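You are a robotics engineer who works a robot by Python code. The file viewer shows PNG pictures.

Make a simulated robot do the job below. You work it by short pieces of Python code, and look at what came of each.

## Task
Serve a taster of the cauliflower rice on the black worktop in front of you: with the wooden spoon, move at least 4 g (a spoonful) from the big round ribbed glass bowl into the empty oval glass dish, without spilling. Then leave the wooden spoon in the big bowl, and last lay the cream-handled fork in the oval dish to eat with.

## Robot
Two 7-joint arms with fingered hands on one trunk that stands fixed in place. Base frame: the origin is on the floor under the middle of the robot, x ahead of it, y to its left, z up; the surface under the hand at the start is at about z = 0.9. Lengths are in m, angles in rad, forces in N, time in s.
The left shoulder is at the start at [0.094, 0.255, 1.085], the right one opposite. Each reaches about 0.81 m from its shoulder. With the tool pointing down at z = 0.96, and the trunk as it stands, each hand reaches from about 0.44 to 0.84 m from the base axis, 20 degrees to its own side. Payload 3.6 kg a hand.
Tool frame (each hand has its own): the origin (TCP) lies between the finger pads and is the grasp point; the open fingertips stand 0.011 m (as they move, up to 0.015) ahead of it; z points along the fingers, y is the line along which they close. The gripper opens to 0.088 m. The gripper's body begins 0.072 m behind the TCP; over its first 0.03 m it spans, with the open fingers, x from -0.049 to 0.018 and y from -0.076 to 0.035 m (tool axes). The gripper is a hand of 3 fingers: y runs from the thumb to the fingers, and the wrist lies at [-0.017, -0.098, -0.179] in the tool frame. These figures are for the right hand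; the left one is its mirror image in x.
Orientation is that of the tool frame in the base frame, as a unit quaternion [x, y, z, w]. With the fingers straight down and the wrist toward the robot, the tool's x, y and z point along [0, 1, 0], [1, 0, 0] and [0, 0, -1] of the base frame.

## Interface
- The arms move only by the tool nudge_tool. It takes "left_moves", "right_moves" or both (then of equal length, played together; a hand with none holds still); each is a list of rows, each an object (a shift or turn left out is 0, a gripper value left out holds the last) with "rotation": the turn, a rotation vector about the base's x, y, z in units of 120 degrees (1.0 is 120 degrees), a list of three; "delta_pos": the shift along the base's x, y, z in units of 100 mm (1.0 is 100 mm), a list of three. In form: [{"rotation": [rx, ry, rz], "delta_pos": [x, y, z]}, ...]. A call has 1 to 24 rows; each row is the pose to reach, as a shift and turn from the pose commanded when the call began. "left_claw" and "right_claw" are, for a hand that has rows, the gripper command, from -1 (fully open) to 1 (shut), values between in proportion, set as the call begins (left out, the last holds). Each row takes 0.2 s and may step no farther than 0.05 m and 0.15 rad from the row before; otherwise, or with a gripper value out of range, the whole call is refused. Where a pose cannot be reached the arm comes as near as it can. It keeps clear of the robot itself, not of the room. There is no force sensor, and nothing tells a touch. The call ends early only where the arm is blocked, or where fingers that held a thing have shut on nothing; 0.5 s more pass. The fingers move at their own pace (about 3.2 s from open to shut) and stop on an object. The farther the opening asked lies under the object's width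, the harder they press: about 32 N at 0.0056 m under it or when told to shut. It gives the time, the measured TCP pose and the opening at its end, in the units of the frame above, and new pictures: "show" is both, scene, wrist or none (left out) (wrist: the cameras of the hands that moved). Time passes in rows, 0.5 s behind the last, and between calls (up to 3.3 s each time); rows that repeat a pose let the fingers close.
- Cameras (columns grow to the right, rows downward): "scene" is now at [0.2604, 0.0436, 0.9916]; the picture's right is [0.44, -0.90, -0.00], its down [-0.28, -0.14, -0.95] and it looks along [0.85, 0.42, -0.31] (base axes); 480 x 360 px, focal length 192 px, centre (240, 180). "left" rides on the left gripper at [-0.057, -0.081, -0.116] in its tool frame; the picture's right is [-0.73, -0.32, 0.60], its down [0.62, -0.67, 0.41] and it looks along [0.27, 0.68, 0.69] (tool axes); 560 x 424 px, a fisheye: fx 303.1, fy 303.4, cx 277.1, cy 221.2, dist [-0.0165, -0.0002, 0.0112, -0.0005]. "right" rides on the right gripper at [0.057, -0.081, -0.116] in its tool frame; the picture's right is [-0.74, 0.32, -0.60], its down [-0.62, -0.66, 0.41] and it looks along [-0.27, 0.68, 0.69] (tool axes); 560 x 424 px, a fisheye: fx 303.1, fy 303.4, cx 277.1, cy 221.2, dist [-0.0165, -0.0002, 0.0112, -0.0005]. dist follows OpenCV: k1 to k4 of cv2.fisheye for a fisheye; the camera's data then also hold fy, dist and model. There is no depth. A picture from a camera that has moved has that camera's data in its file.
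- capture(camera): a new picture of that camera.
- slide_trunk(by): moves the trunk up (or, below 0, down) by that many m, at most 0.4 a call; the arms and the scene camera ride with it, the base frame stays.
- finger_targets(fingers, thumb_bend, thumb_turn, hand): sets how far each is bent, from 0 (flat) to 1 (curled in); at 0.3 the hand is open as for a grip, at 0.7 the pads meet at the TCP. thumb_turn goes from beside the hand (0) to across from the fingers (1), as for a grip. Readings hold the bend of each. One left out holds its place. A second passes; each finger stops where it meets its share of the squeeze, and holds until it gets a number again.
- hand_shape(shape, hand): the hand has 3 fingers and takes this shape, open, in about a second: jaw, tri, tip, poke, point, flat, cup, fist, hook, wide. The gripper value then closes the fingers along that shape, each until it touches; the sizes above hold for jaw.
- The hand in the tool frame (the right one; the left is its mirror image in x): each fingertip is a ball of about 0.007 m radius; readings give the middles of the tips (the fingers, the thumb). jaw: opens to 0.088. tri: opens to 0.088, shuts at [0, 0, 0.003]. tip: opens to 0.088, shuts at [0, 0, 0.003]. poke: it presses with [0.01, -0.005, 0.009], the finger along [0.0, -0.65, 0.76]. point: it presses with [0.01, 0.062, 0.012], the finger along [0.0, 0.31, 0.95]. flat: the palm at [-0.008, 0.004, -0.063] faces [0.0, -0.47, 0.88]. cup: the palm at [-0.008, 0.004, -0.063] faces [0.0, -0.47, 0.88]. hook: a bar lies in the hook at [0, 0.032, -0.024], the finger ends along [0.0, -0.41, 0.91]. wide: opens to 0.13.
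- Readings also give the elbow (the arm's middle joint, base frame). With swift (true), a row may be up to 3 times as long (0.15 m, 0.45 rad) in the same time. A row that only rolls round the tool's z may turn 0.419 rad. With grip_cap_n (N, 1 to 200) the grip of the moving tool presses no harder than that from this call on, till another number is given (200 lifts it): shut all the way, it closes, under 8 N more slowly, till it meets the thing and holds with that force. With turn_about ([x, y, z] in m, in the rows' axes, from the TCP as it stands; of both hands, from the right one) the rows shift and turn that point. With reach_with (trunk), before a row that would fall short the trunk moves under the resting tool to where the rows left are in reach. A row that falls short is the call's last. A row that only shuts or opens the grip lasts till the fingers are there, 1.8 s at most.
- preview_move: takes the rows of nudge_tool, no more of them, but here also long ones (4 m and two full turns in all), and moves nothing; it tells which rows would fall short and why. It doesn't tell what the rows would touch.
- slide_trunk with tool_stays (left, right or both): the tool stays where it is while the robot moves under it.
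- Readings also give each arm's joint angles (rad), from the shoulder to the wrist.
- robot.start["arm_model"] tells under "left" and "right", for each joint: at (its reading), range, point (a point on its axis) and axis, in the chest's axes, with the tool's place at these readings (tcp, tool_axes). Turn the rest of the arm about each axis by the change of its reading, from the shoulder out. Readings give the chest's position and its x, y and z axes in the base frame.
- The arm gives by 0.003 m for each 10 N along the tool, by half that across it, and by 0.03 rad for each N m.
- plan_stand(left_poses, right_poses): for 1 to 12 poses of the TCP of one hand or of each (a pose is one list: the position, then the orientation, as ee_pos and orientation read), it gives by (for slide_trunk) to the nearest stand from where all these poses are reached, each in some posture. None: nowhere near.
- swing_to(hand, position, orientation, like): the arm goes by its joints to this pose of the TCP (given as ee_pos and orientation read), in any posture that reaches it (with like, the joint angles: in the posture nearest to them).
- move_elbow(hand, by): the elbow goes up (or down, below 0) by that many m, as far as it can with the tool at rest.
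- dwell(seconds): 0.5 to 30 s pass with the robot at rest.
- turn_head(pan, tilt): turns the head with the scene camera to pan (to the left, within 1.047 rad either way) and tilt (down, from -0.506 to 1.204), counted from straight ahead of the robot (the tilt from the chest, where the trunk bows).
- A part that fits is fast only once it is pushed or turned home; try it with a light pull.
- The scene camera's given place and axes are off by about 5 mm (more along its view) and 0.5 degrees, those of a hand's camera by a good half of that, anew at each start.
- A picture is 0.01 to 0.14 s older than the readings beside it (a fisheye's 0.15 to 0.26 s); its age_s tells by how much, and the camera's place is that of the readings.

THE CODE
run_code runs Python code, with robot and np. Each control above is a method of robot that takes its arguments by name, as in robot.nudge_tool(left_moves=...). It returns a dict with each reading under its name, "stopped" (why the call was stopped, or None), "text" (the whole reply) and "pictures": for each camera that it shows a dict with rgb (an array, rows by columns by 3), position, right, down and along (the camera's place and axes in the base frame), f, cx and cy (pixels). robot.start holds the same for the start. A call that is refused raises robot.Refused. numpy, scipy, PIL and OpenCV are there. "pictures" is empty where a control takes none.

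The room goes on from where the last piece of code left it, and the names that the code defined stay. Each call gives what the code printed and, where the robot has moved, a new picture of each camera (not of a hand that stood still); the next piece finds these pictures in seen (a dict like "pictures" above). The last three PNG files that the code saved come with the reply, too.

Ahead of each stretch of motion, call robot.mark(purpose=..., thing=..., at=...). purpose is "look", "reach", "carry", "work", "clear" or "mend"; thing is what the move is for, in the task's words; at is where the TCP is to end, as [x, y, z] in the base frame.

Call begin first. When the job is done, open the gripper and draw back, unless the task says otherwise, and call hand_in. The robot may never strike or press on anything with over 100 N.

Request:
begin()

```text
The code runs in /workdir/runs/start0.
time: 0.0
left_ee_pos: [0.4138, 0.3038, 1.2244]
left_orientation: [0.707, 0.707, -0.001, 0.0]
left_width: 0.0877
left_shape: jaw
left_bend: [0.3, 0.3, 0.97]
left_fingertips: [[-0.0094, 0.0513, 0.0034], [0.0102, 0.0512, 0.0028], [0.0002, -0.0512, 0.0002]]
left_joint angles: [2.32, 1.016, -1.037, 1.92, 1.686, -2.014, 0.918]
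left_elbow: [0.2444, 0.5079, 1.197]
right_ee_pos: [0.5635, -0.0974, 1.2575]
right_orientation: [0.707, 0.707, -0.001, 0.0]
right_width: 0.0875
right_shape: jaw
right_bend: [0.3, 0.3, 0.97]
right_fingertips: [[0.0094, 0.0512, 0.0032], [-0.0098, 0.0516, 0.003], [0.0001, -0.0515, 0.0011]]
right_joint angles: [2.187, 0.201, -0.932, 1.206, 1.114, -2.018, 0.827]
right_elbow: [0.3687, -0.2933, 1.2287]
trunk travel left (down, up): [-0.23, 0.527]
chest position: [0.078, 0.0008, 1.0877]
chest axes: [[0.9805, -0.0004, -0.1965], [0.0002, 1.0, -0.0008], [0.1965, 0.0007, 0.9805]]
head pan, tilt: [0.459, 0.309]
at 0 s; pictures: scene, right, left
```

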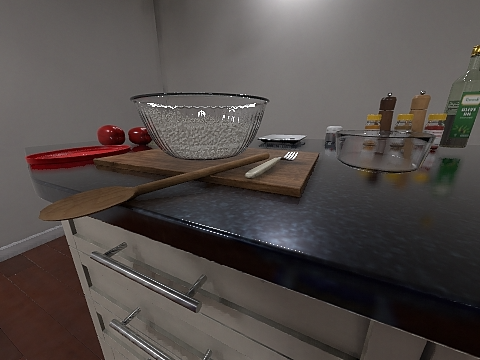

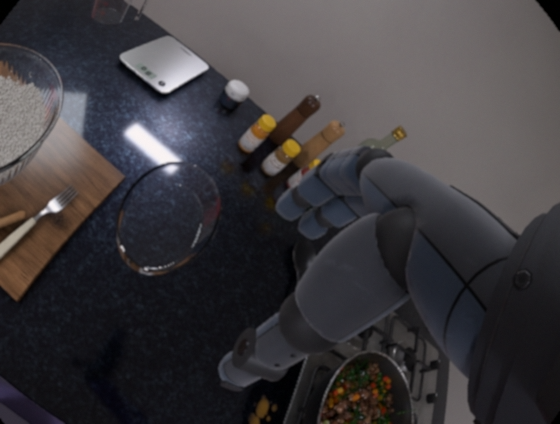

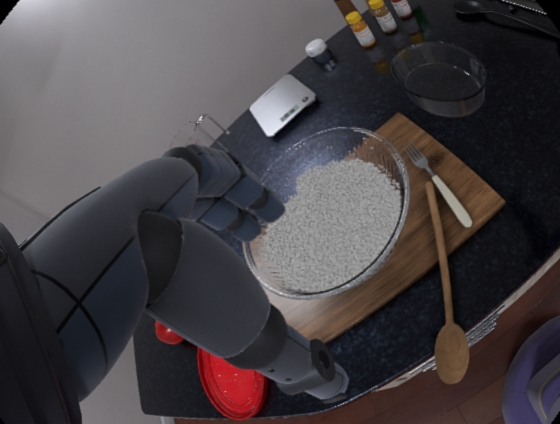

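```python
import pprint, cv2
from PIL import Image
s=robot.start
for k,v in s.items():
    if k not in('pictures','text'): print(k); pprint.pprint(v,width=200)
for k,p in s['pictures'].items():
    print(k,{a:b for a,b in p.items() if a!='rgb'})
print([a for a in dir(robot) if not a.startswith('_')])
P0=s['pictures']
for k in P0:
    Image.fromarray(P0[k]['rgb']).resize((P0[k]['rgb'].shape[1]*3,P0[k]['rgb'].shape[0]*3),Image.LANCZOS).save(f's_{k}.png')
```

```text
stopped
None
time
0.0
left_ee_pos
[0.4138, 0.3038, 1.2244]
left_orientation
[0.707, 0.707, -0.001, 0.0]
left_width
0.0877
left_shape
'jaw'
left_bend
[0.3, 0.3, 0.97]
left_fingertips
[[-0.0094, 0.0513, 0.0034], [0.0102, 0.0512, 0.0028], [0.0002, -0.0512, 0.0002]]
left_joint angles
[2.32, 1.016, -1.037, 1.92, 1.686, -2.014, 0.918]
left_elbow
[0.2444, 0.5079, 1.197]
right_ee_pos
[0.5635, -0.0974, 1.2575]
right_orientation
[0.707, 0.707, -0.001, 0.0]
right_width
0.0875
right_shape
'jaw'
right_bend
[0.3, 0.3, 0.97]
right_fingertips
[[0.0094, 0.0512, 0.0032], [-0.0098, 0.0516, 0.003], [0.0001, -0.0515, 0.0011]]
right_joint angles
[2.187, 0.201, -0.932, 1.206, 1.114, -2.018, 0.827]
right_elbow
[0.3687, -0.2933, 1.2287]
trunk travel left (down, up)
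[-0.23, 0.527]
chest position
[0.078, 0.0008, 1.0877]
chest axes
[[0.9805, -0.0004, -0.1965], [0.0002, 1.0, -0.0008], [0.1965, 0.0007, 0.9805]]
head pan, tilt
[0.459, 0.309]
arm_model
{'left': {'at': [2.32007, 1.01526, -1.03707, 1.91951, 1.68616, -2.01446, 0.91769],
          'axis': [[0.0002, -1.0, -0.0008],
                   [-0.6838, -0.0007, 0.7296],
                   [-0.3847, -0.8494, -0.3613],
                   [0.9041, -0.2679, -0.3328],
                   [-0.0432, 0.7176, -0.6951],
                   [-0.5263, -0.6078, -0.5947],
                   [-0.7484, -0.0009, 0.6632]],
          'point': [[0.0157, 0.1857, 0.0005],
                    [0.0157, 0.2537, 0.0005],
                    [0.0517, 0.3333, 0.0343],
                    [0.1411, 0.5055, 0.1386],
                    [0.1575, 0.4581, 0.2213],
                    [0.166, 0.3176, 0.3574],
                    [0.2071, 0.3176, 0.3209]],
          'range': [[-1.15192, 2.96706], [-0.40143, 2.56563], [-2.56563, 2.56563], [0.03491, 2.51327], [-2.86234, 2.86234], [-2.00713, 2.00713], [-3.00197, 3.00197]],
          'slides': [False, False, False, False, False, False, False],
          'tcp': [0.2974, 0.301, 0.2015],
          'tool_axes': [[-0.0007, 1.0, 0.0005], [0.9801, 0.0006, 0.1986], [0.1986, 0.0006, -0.9801]]},
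 'right': {'at': [2.1876, 0.20071, -0.93166, 1.20672, 1.113, -2.01743, 0.82711],
           'axis': [[0.0002, -1.0, -0.0008],
                    [0.5815, 0.0007, -0.8136],
                    [0.7973, -0.1996, 0.5697],
                    [-0.5633, -0.5851, 0.5834],
                    [0.0812, 0.6634, 0.7438],
                    [0.4885, -0.677, 0.5505],
                    [0.7484, 0.0008, -0.6632]],
           'point': [[0.0158, -0.1874, 0.0002],
                     [0.0158, -0.2555, 0.0001],
                     [0.0904, -0.2742, 0.0534],
                     [0.2582, -0.2948, 0.1947],
                     [0.2897, -0.2473, 0.2728],
                     [0.3056, -0.1174, 0.4185],
                     [0.3467, -0.1173, 0.382]],
           'range': [[-1.15192, 2.96706], [-0.40143, 2.56563], [-2.56563, 2.56563], [0.03491, 2.51327], [-2.86234, 2.86234], [-2.00713, 2.00713], [-3.00197, 3.00197]],
           'slides': [False, False, False, False, False, False, False],
           'tcp': [0.437, -0.1005, 0.2625],
           'tool_axes': [[-0.0006, 1.0, 0.0005], [0.9801, 0.0005, 0.1986], [0.1986, 0.0006, -0.9801]]}}
scene {'position': array([0.2604, 0.0436, 0.9916]), 'right': array([ 0.4428, -0.8966, -0.001 ]), 'down': array([-0.2766, -0.1356, -0.9514]), 'along': array([ 0.8529,  0.4216, -0.308 ]), 'f': 191.9, 'cx': 240.0, 'cy': 180.0, 'age_s': 0.048}
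right {'position': array([ 0.484 , -0.0422,  1.3733]), 'right': array([ 0.32  , -0.7342,  0.5987]), 'down': array([-0.6657, -0.6239, -0.4094]), 'along': array([ 0.6742, -0.2675, -0.6884]), 'f': 303.1, 'cx': 277.1, 'cy': 221.2, 'fy': 303.4, 'dist': array([-0.0165, -0.0002,  0.0112, -0.0005]), 'model': 'fisheye', 'age_s': 0.242}
left {'position': array([0.335 , 0.2444, 1.3414]), 'right': array([-0.3188, -0.7353, -0.598 ]), 'down': array([-0.6662,  0.6227, -0.4105]), 'along': array([ 0.6742,  0.2676, -0.6884]), 'f': 303.1, 'cx': 277.1, 'cy': 221.2, 'fy': 303.4, 'dist': array([-0.0165, -0.0002,  0.0112, -0.0005]), 'model': 'fisheye', 'age_s': 0.208}
['Refused', 'start']
at 0 s; pictures: s_scene.png, s_right.png, s_left.png
```

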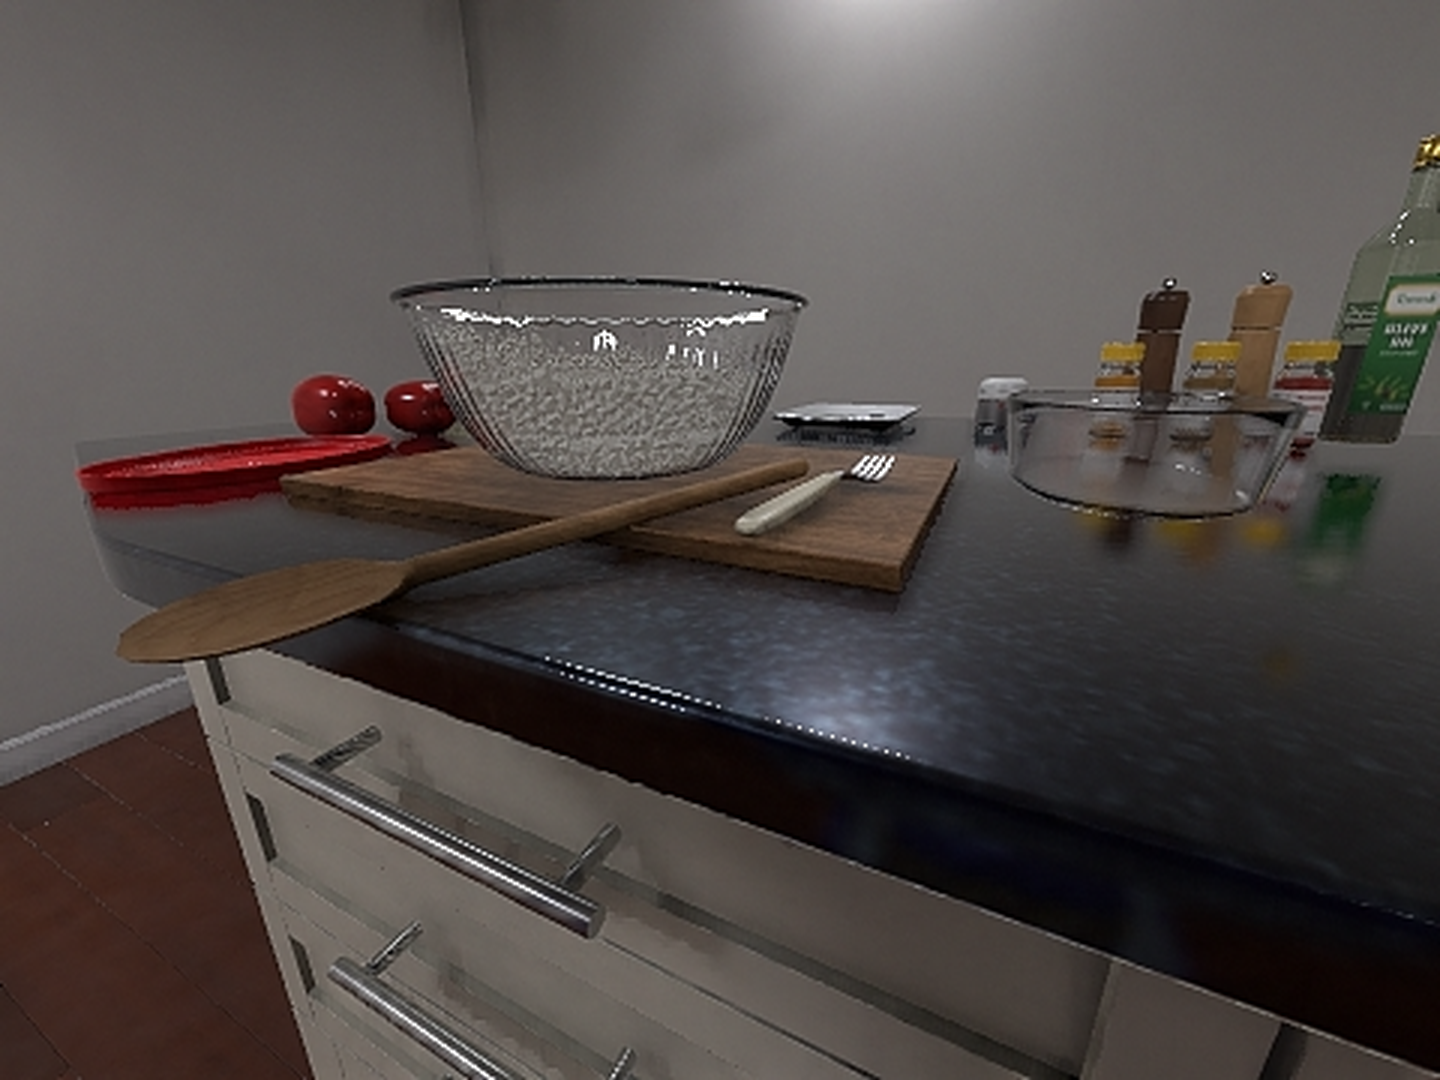

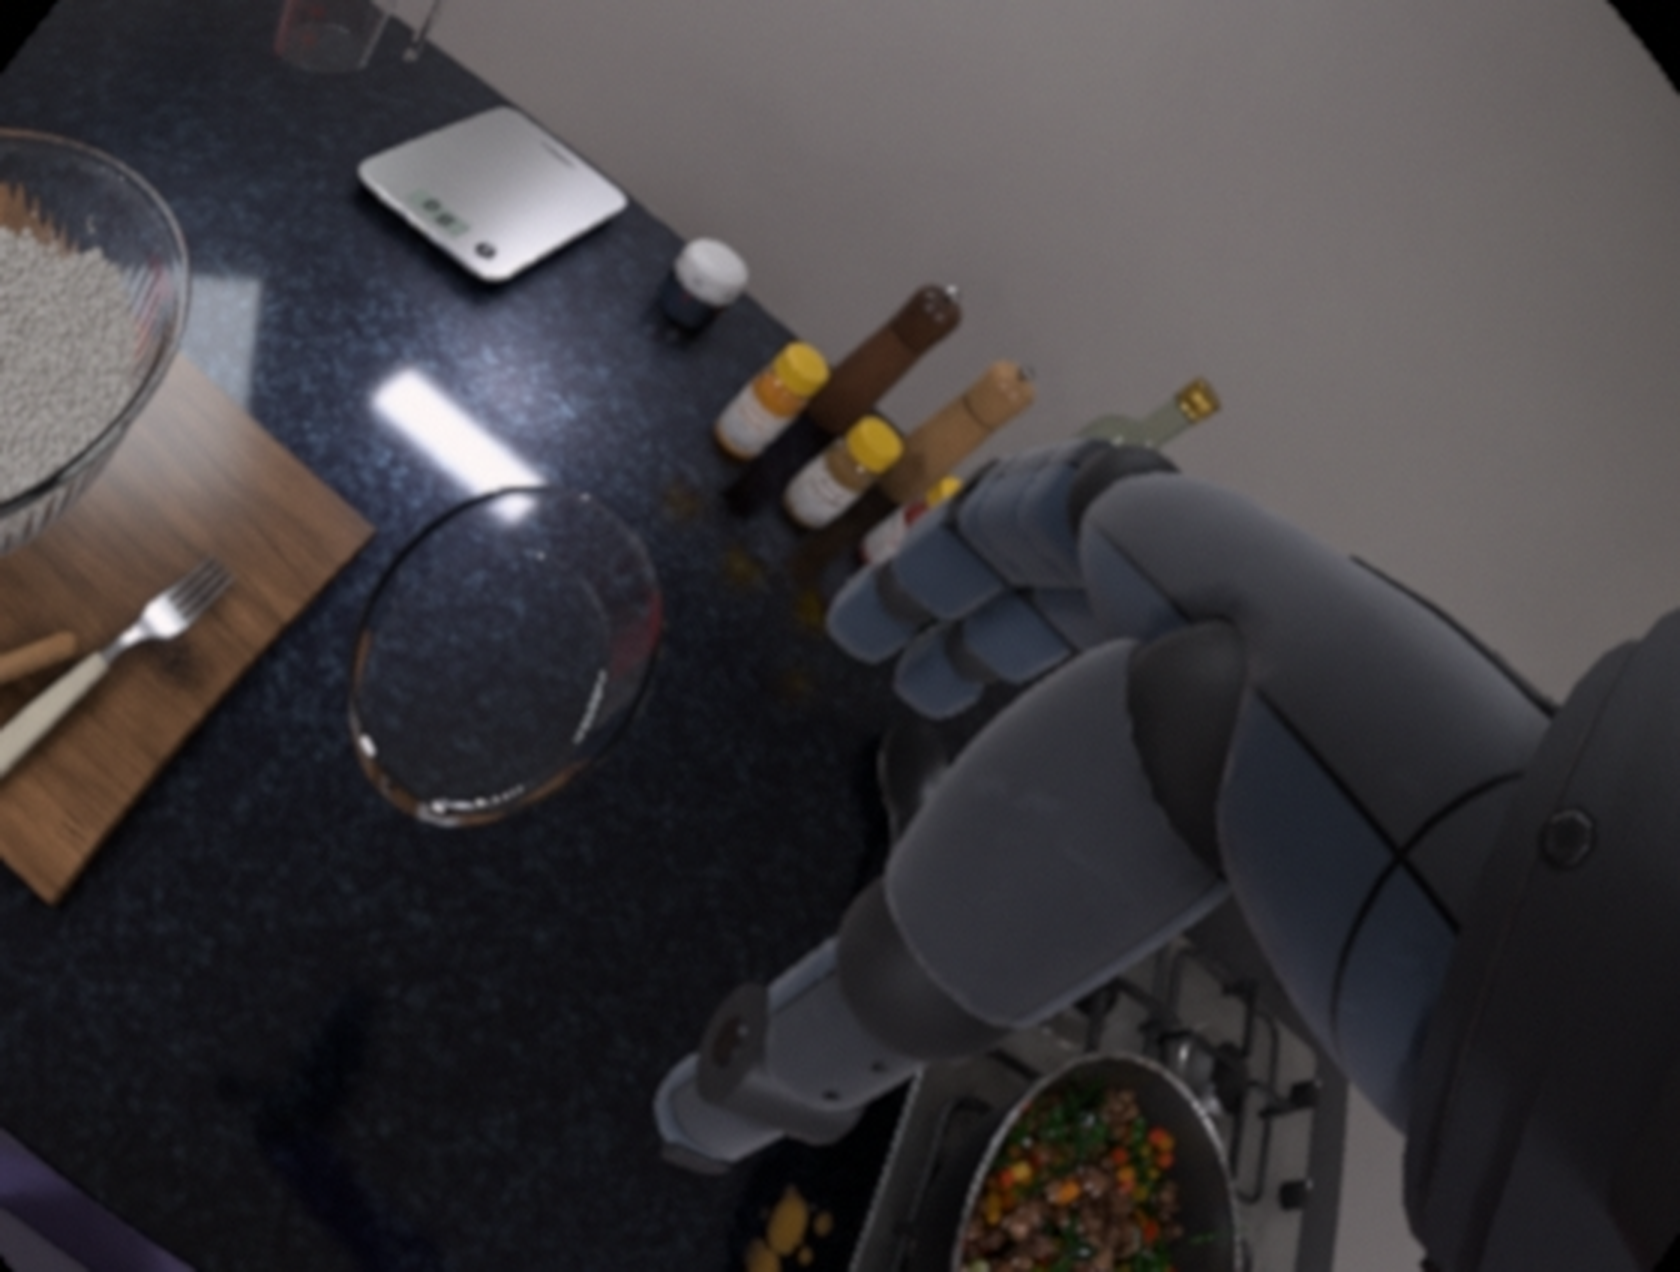

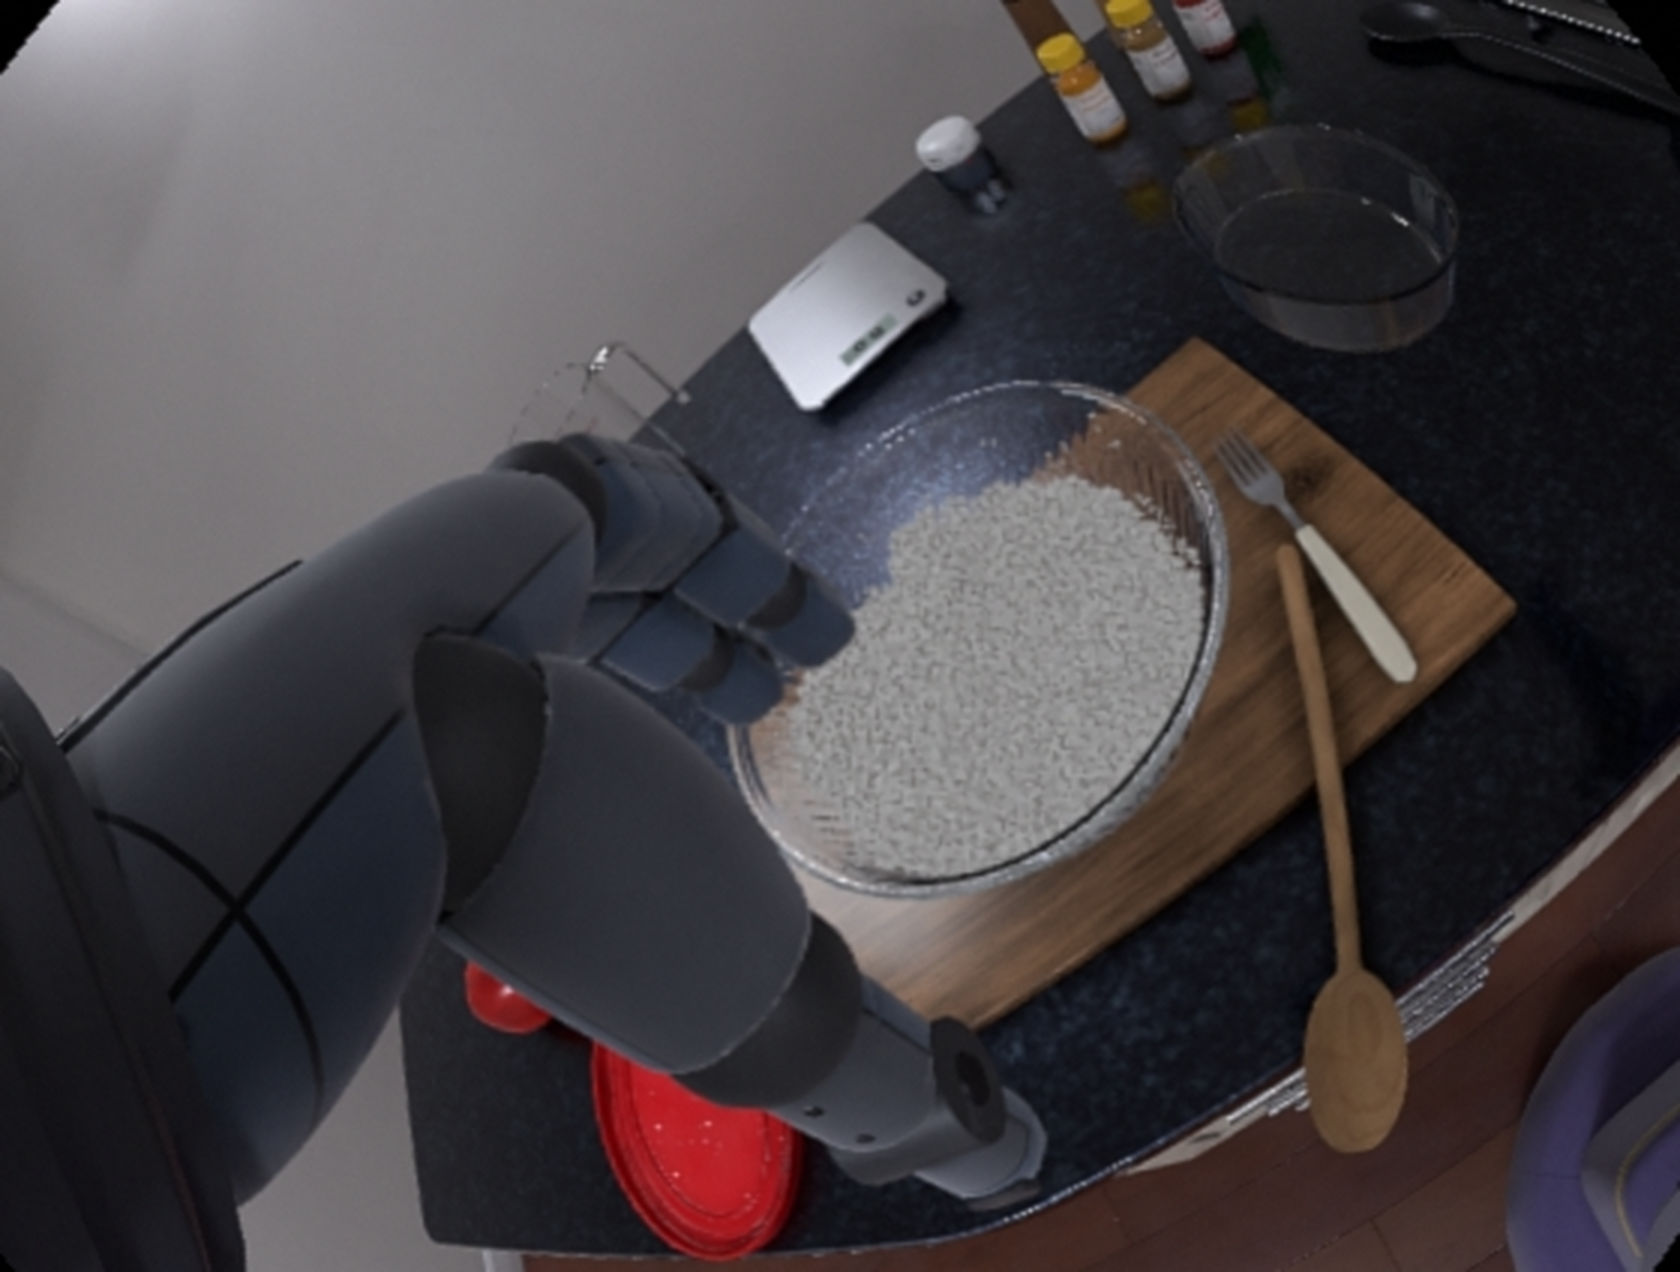

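```python
from scipy.spatial.transform import Rotation as Rot, Slerp
from scipy.optimize import least_squares
from PIL import ImageDraw
np.set_printoptions(precision=4,suppress=True,linewidth=160)
def camR(p):
    M=np.array([p['right'],p['down'],p['along']],float).T
    u,_,vt=np.linalg.svd(M); return u@vt
def ray(p,uv):
    u,v=uv
    x=(u-p['cx'])/p['f']; y=(v-p['cy'])/p.get('fy',p['f'])
    if p.get('model')=='fisheye':
        td=np.hypot(x,y); k=p['dist']; t=td
        for _ in range(20):
            t=td/(1+k[0]*t**2+k[1]*t**4+k[2]*t**6+k[3]*t**8)
        d=np.array([np.sin(t)*x/max(td,1e-9),np.sin(t)*y/max(td,1e-9),np.cos(t)])
    else:
        d=np.array([x,y,1.]); d/=np.linalg.norm(d)
    return np.array(p['position'],float),camR(p)@d
def proj(p,X):
    X=np.atleast_2d(X); c=(X-np.array(p['position']))@camR(p)
    if p.get('model')=='fisheye':
        r=np.hypot(c[:,0],c[:,1]); t=np.arctan2(r,c[:,2]); k=p['dist']
        td=t*(1+k[0]*t**2+k[1]*t**4+k[2]*t**6+k[3]*t**8)
        x=td*c[:,0]/np.maximum(r,1e-9); y=td*c[:,1]/np.maximum(r,1e-9)
    else:
        x=c[:,0]/c[:,2]; y=c[:,1]/c[:,2]
    return np.c_[x*p['f']+p['cx'],y*p.get('fy',p['f'])+p['cy']]
def tri(obs):
    A=np.zeros((3,3)); b=np.zeros(3); rs=[]
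    for p,uv in obs:
        o,d=ray(p,uv); M=np.eye(3)-np.outer(d,d); A+=M; b+=M@o; rs.append((o,M))
    X=np.linalg.solve(A,b)
    return X,np.array([np.linalg.norm(M@(X-o)) for o,M in rs])
def onz(p,uv,z):
    o,d=ray(p,uv); return o+d*(z-o[2])/d[2]
def avg(cam,n=8):
    ims=[]
    for i in range(n):
        r=robot.capture(camera=cam); p=r['pictures'][cam]; ims.append(p['rgb'].astype(float))
    p=dict(p); p['rgb']=np.mean(ims,0).round().astype(np.uint8); return p
def crop(p,box,sc,name,gamma=1.0,pts=None,grid=10):
    x0,y0,x1,y1=box
    a=(255*(p['rgb']/255.)**gamma).astype(np.uint8)
    im=Image.fromarray(a).crop(box).resize(((x1-x0)*sc,(y1-y0)*sc),Image.BICUBIC)
    d=ImageDraw.Draw(im)
    if grid:
        for x in range((x0//grid+1)*grid,x1,grid):
            X=(x-x0+.5)*sc; d.line([X,0,X,8],fill='cyan'); d.text((X+2,8),str(x),fill='cyan')
        for y in range((y0//grid+1)*grid,y1,grid):
            Y=(y-y0+.5)*sc; d.line([0,Y,8,Y],fill='cyan'); d.text((10,Y-4),str(y),fill='cyan')
        for x in range((x0//grid+1)*grid,x1,grid):
            for y in range((y0//grid+1)*grid,y1,grid):
                X=(x-x0+.5)*sc;Y=(y-y0+.5)*sc; d.rectangle([X-.5,Y-.5,X+.5,Y+.5],fill='cyan')
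    if pts is not None:
        for col,X in pts:
            for u,v in proj(p,X):
                U=(u-x0+.5)*sc;V=(v-y0+.5)*sc; d.ellipse([U-1.5,V-1.5,U+1.5,V+1.5],fill=col)
    im.save(name)
S=avg('scene');L=avg('left');R_=avg('right')
r=robot.capture(camera='scene'); print(r['text'])
f3=lambda x,y:((x+.5)/3-.5,(y+.5)/3-.5)
pts={'boardFR':[(S,f3(903,566)),(L,f3(1516,605)),(R_,f3(52,903))],
'boardBR':[(S,f3(957,458)),(L,f3(1196,337)),(R_,f3(374,530))],
'spoon end':[(S,f3(808,465)),(L,f3(1287,546)),(R_,f3(76,641))],
'fork handle start':[(S,f3(840,475)),(L,f3(1302,528)),(R_,f3(103,657))],
'fork end':[(S,f3(742,526)),(L,f3(1409,680))],
'fork tines':[(S,f3(880,456)),(L,f3(1224,432)),(R_,f3(228,566))],
'spoon neck':[(S,f3(410,572)),(L,f3(1350,968))],
'spoon tip':[(S,f3(125,655)),(L,f3(1356,1152))],
}
for k,o in pts.items(): print(k,*tri(o))
crop(S,(30,140,180,230),9,'a.png',.7); crop(S,(170,135,330,205),9,'b.png',.7); crop(L,(390,130,510,395),5,'c.png',.7)
```

```text
taken
boardFR [0.4913 0.0742 0.9082] [0.0012 0.0046 0.0041]
boardBR [0.7742 0.0766 0.9099] [0.0022 0.0029 0.0023]
spoon end [0.5942 0.1475 0.9276] [0.0022 0.0033 0.0032]
fork handle start [0.6005 0.1315 0.9218] [0.0005 0.0031 0.0029]
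fork end [0.4924 0.1465 0.9171] [0.001 0.001]
fork tines [0.6871 0.1209 0.9208] [0.0041 0.0032 0.0034]
spoon neck [0.4009 0.2513 0.9086] [0.0018 0.0018]
spoon tip [0.3261 0.2923 0.8982] [0.0018 0.0018]
at 0 s; pictures: a.png, b.png, c.png
```

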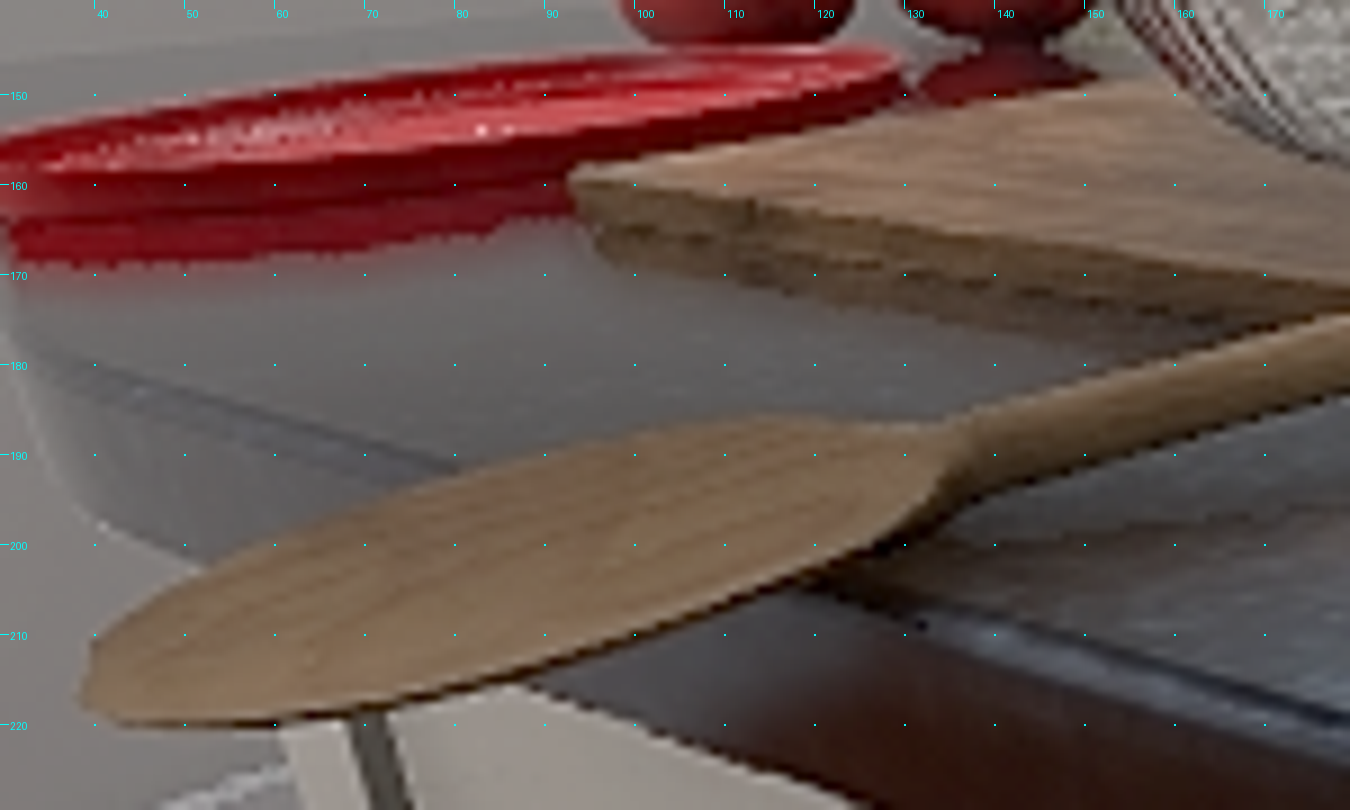

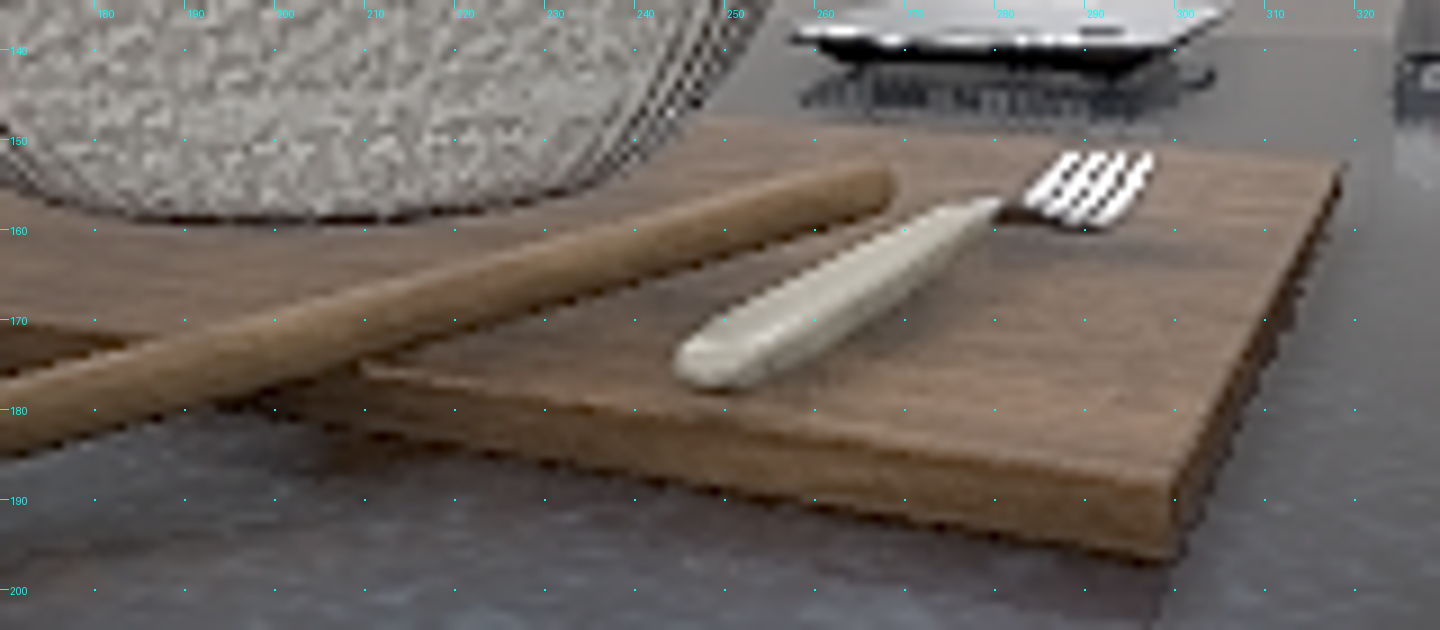

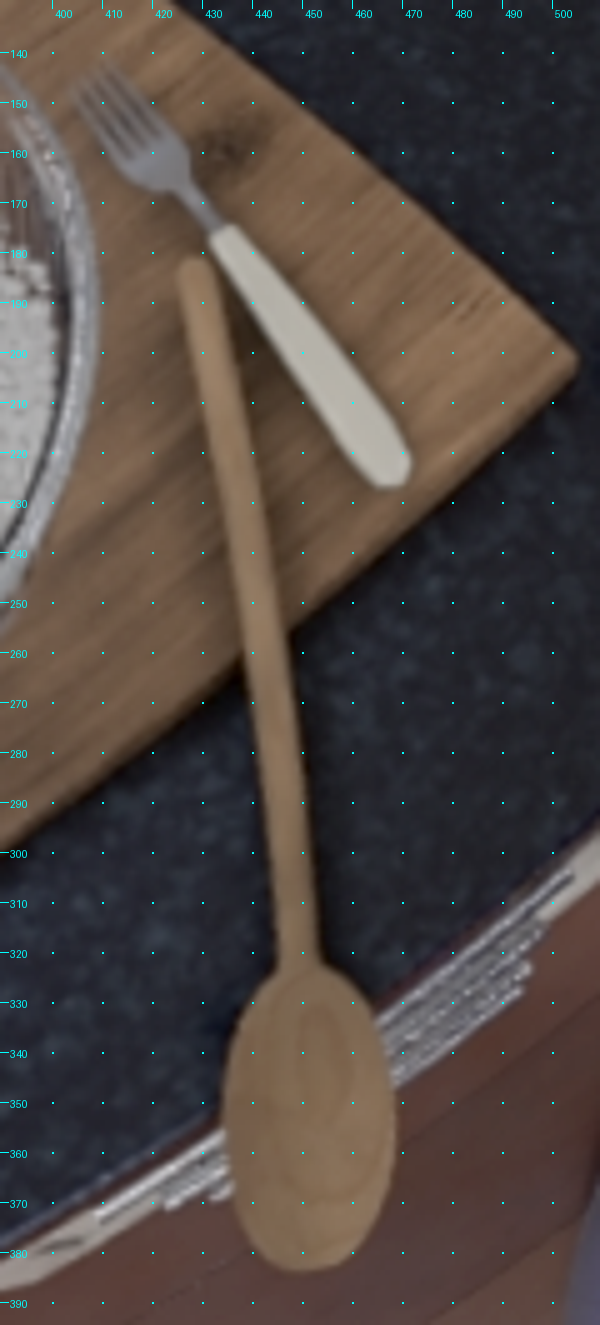

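```python
crop(S,(120,80,280,170),9,'a.png',.7); crop(L,(235,115,420,305),7,'b.png',.8); crop(L,(380,30,500,130),10,'c.png',.5)
```

```text
at 0 s; pictures: a.png, b.png, c.png
```

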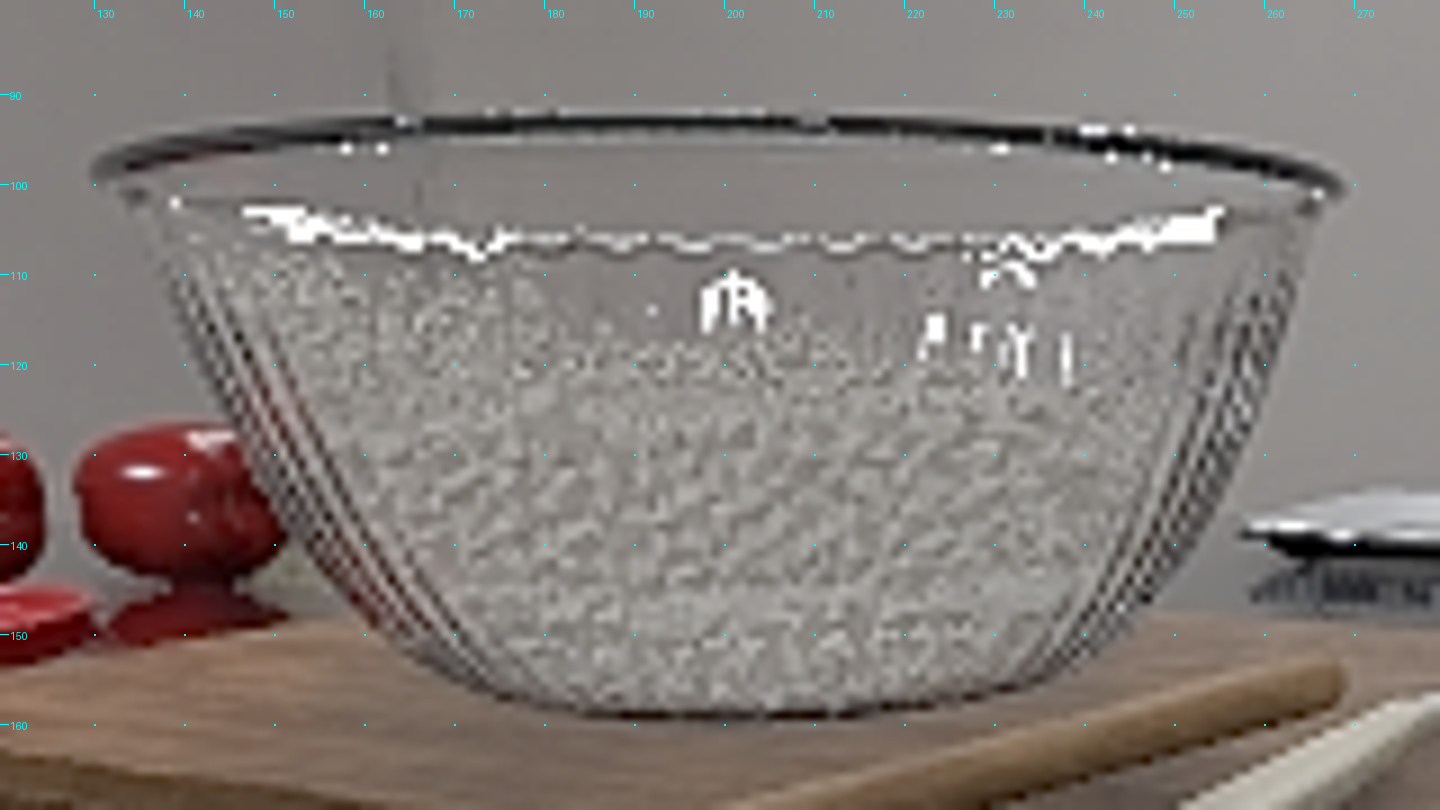

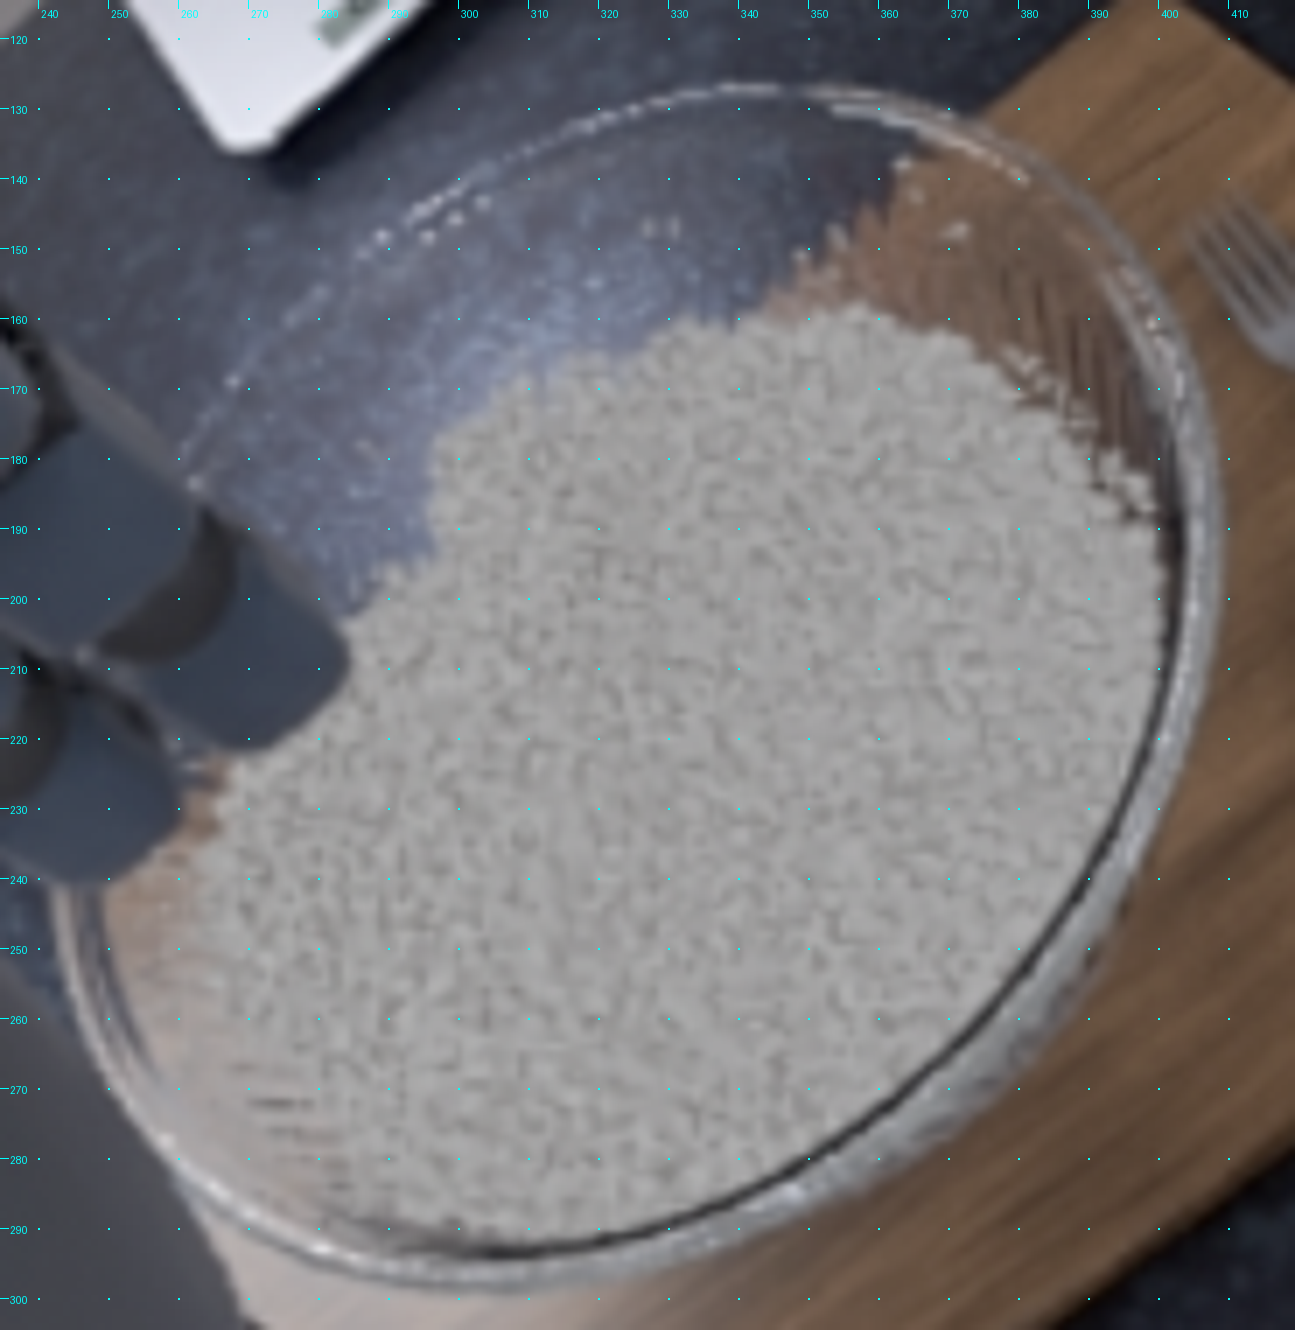

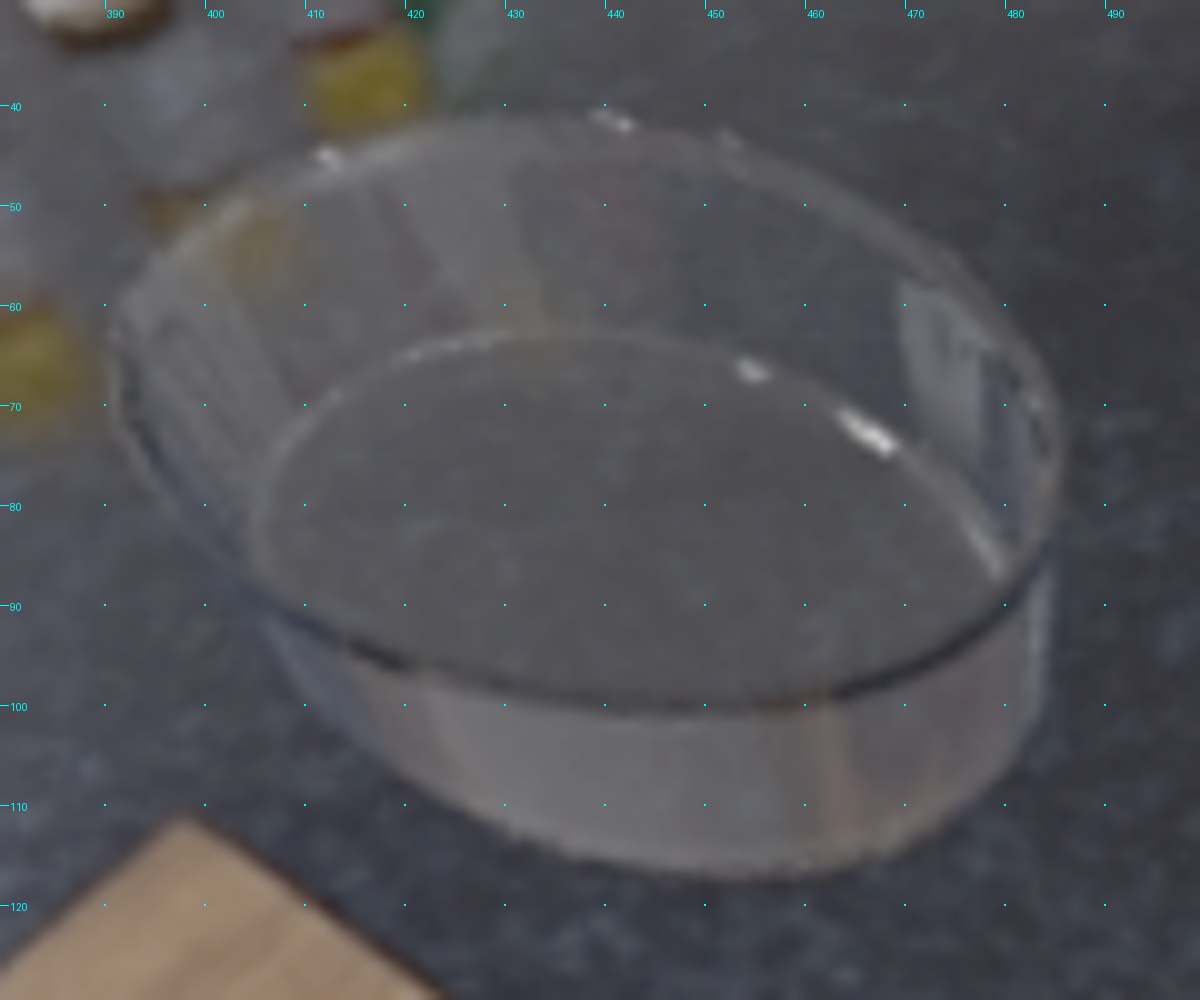

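```python
crop(S,(320,110,450,185),10,'a.png',.7); crop(R_,(105,150,230,285),8,'b.png',.5); crop(R_,(0,30,135,310),5,'c.png',.7)
```

```text
at 0 s; pictures: a.png, b.png, c.png
```

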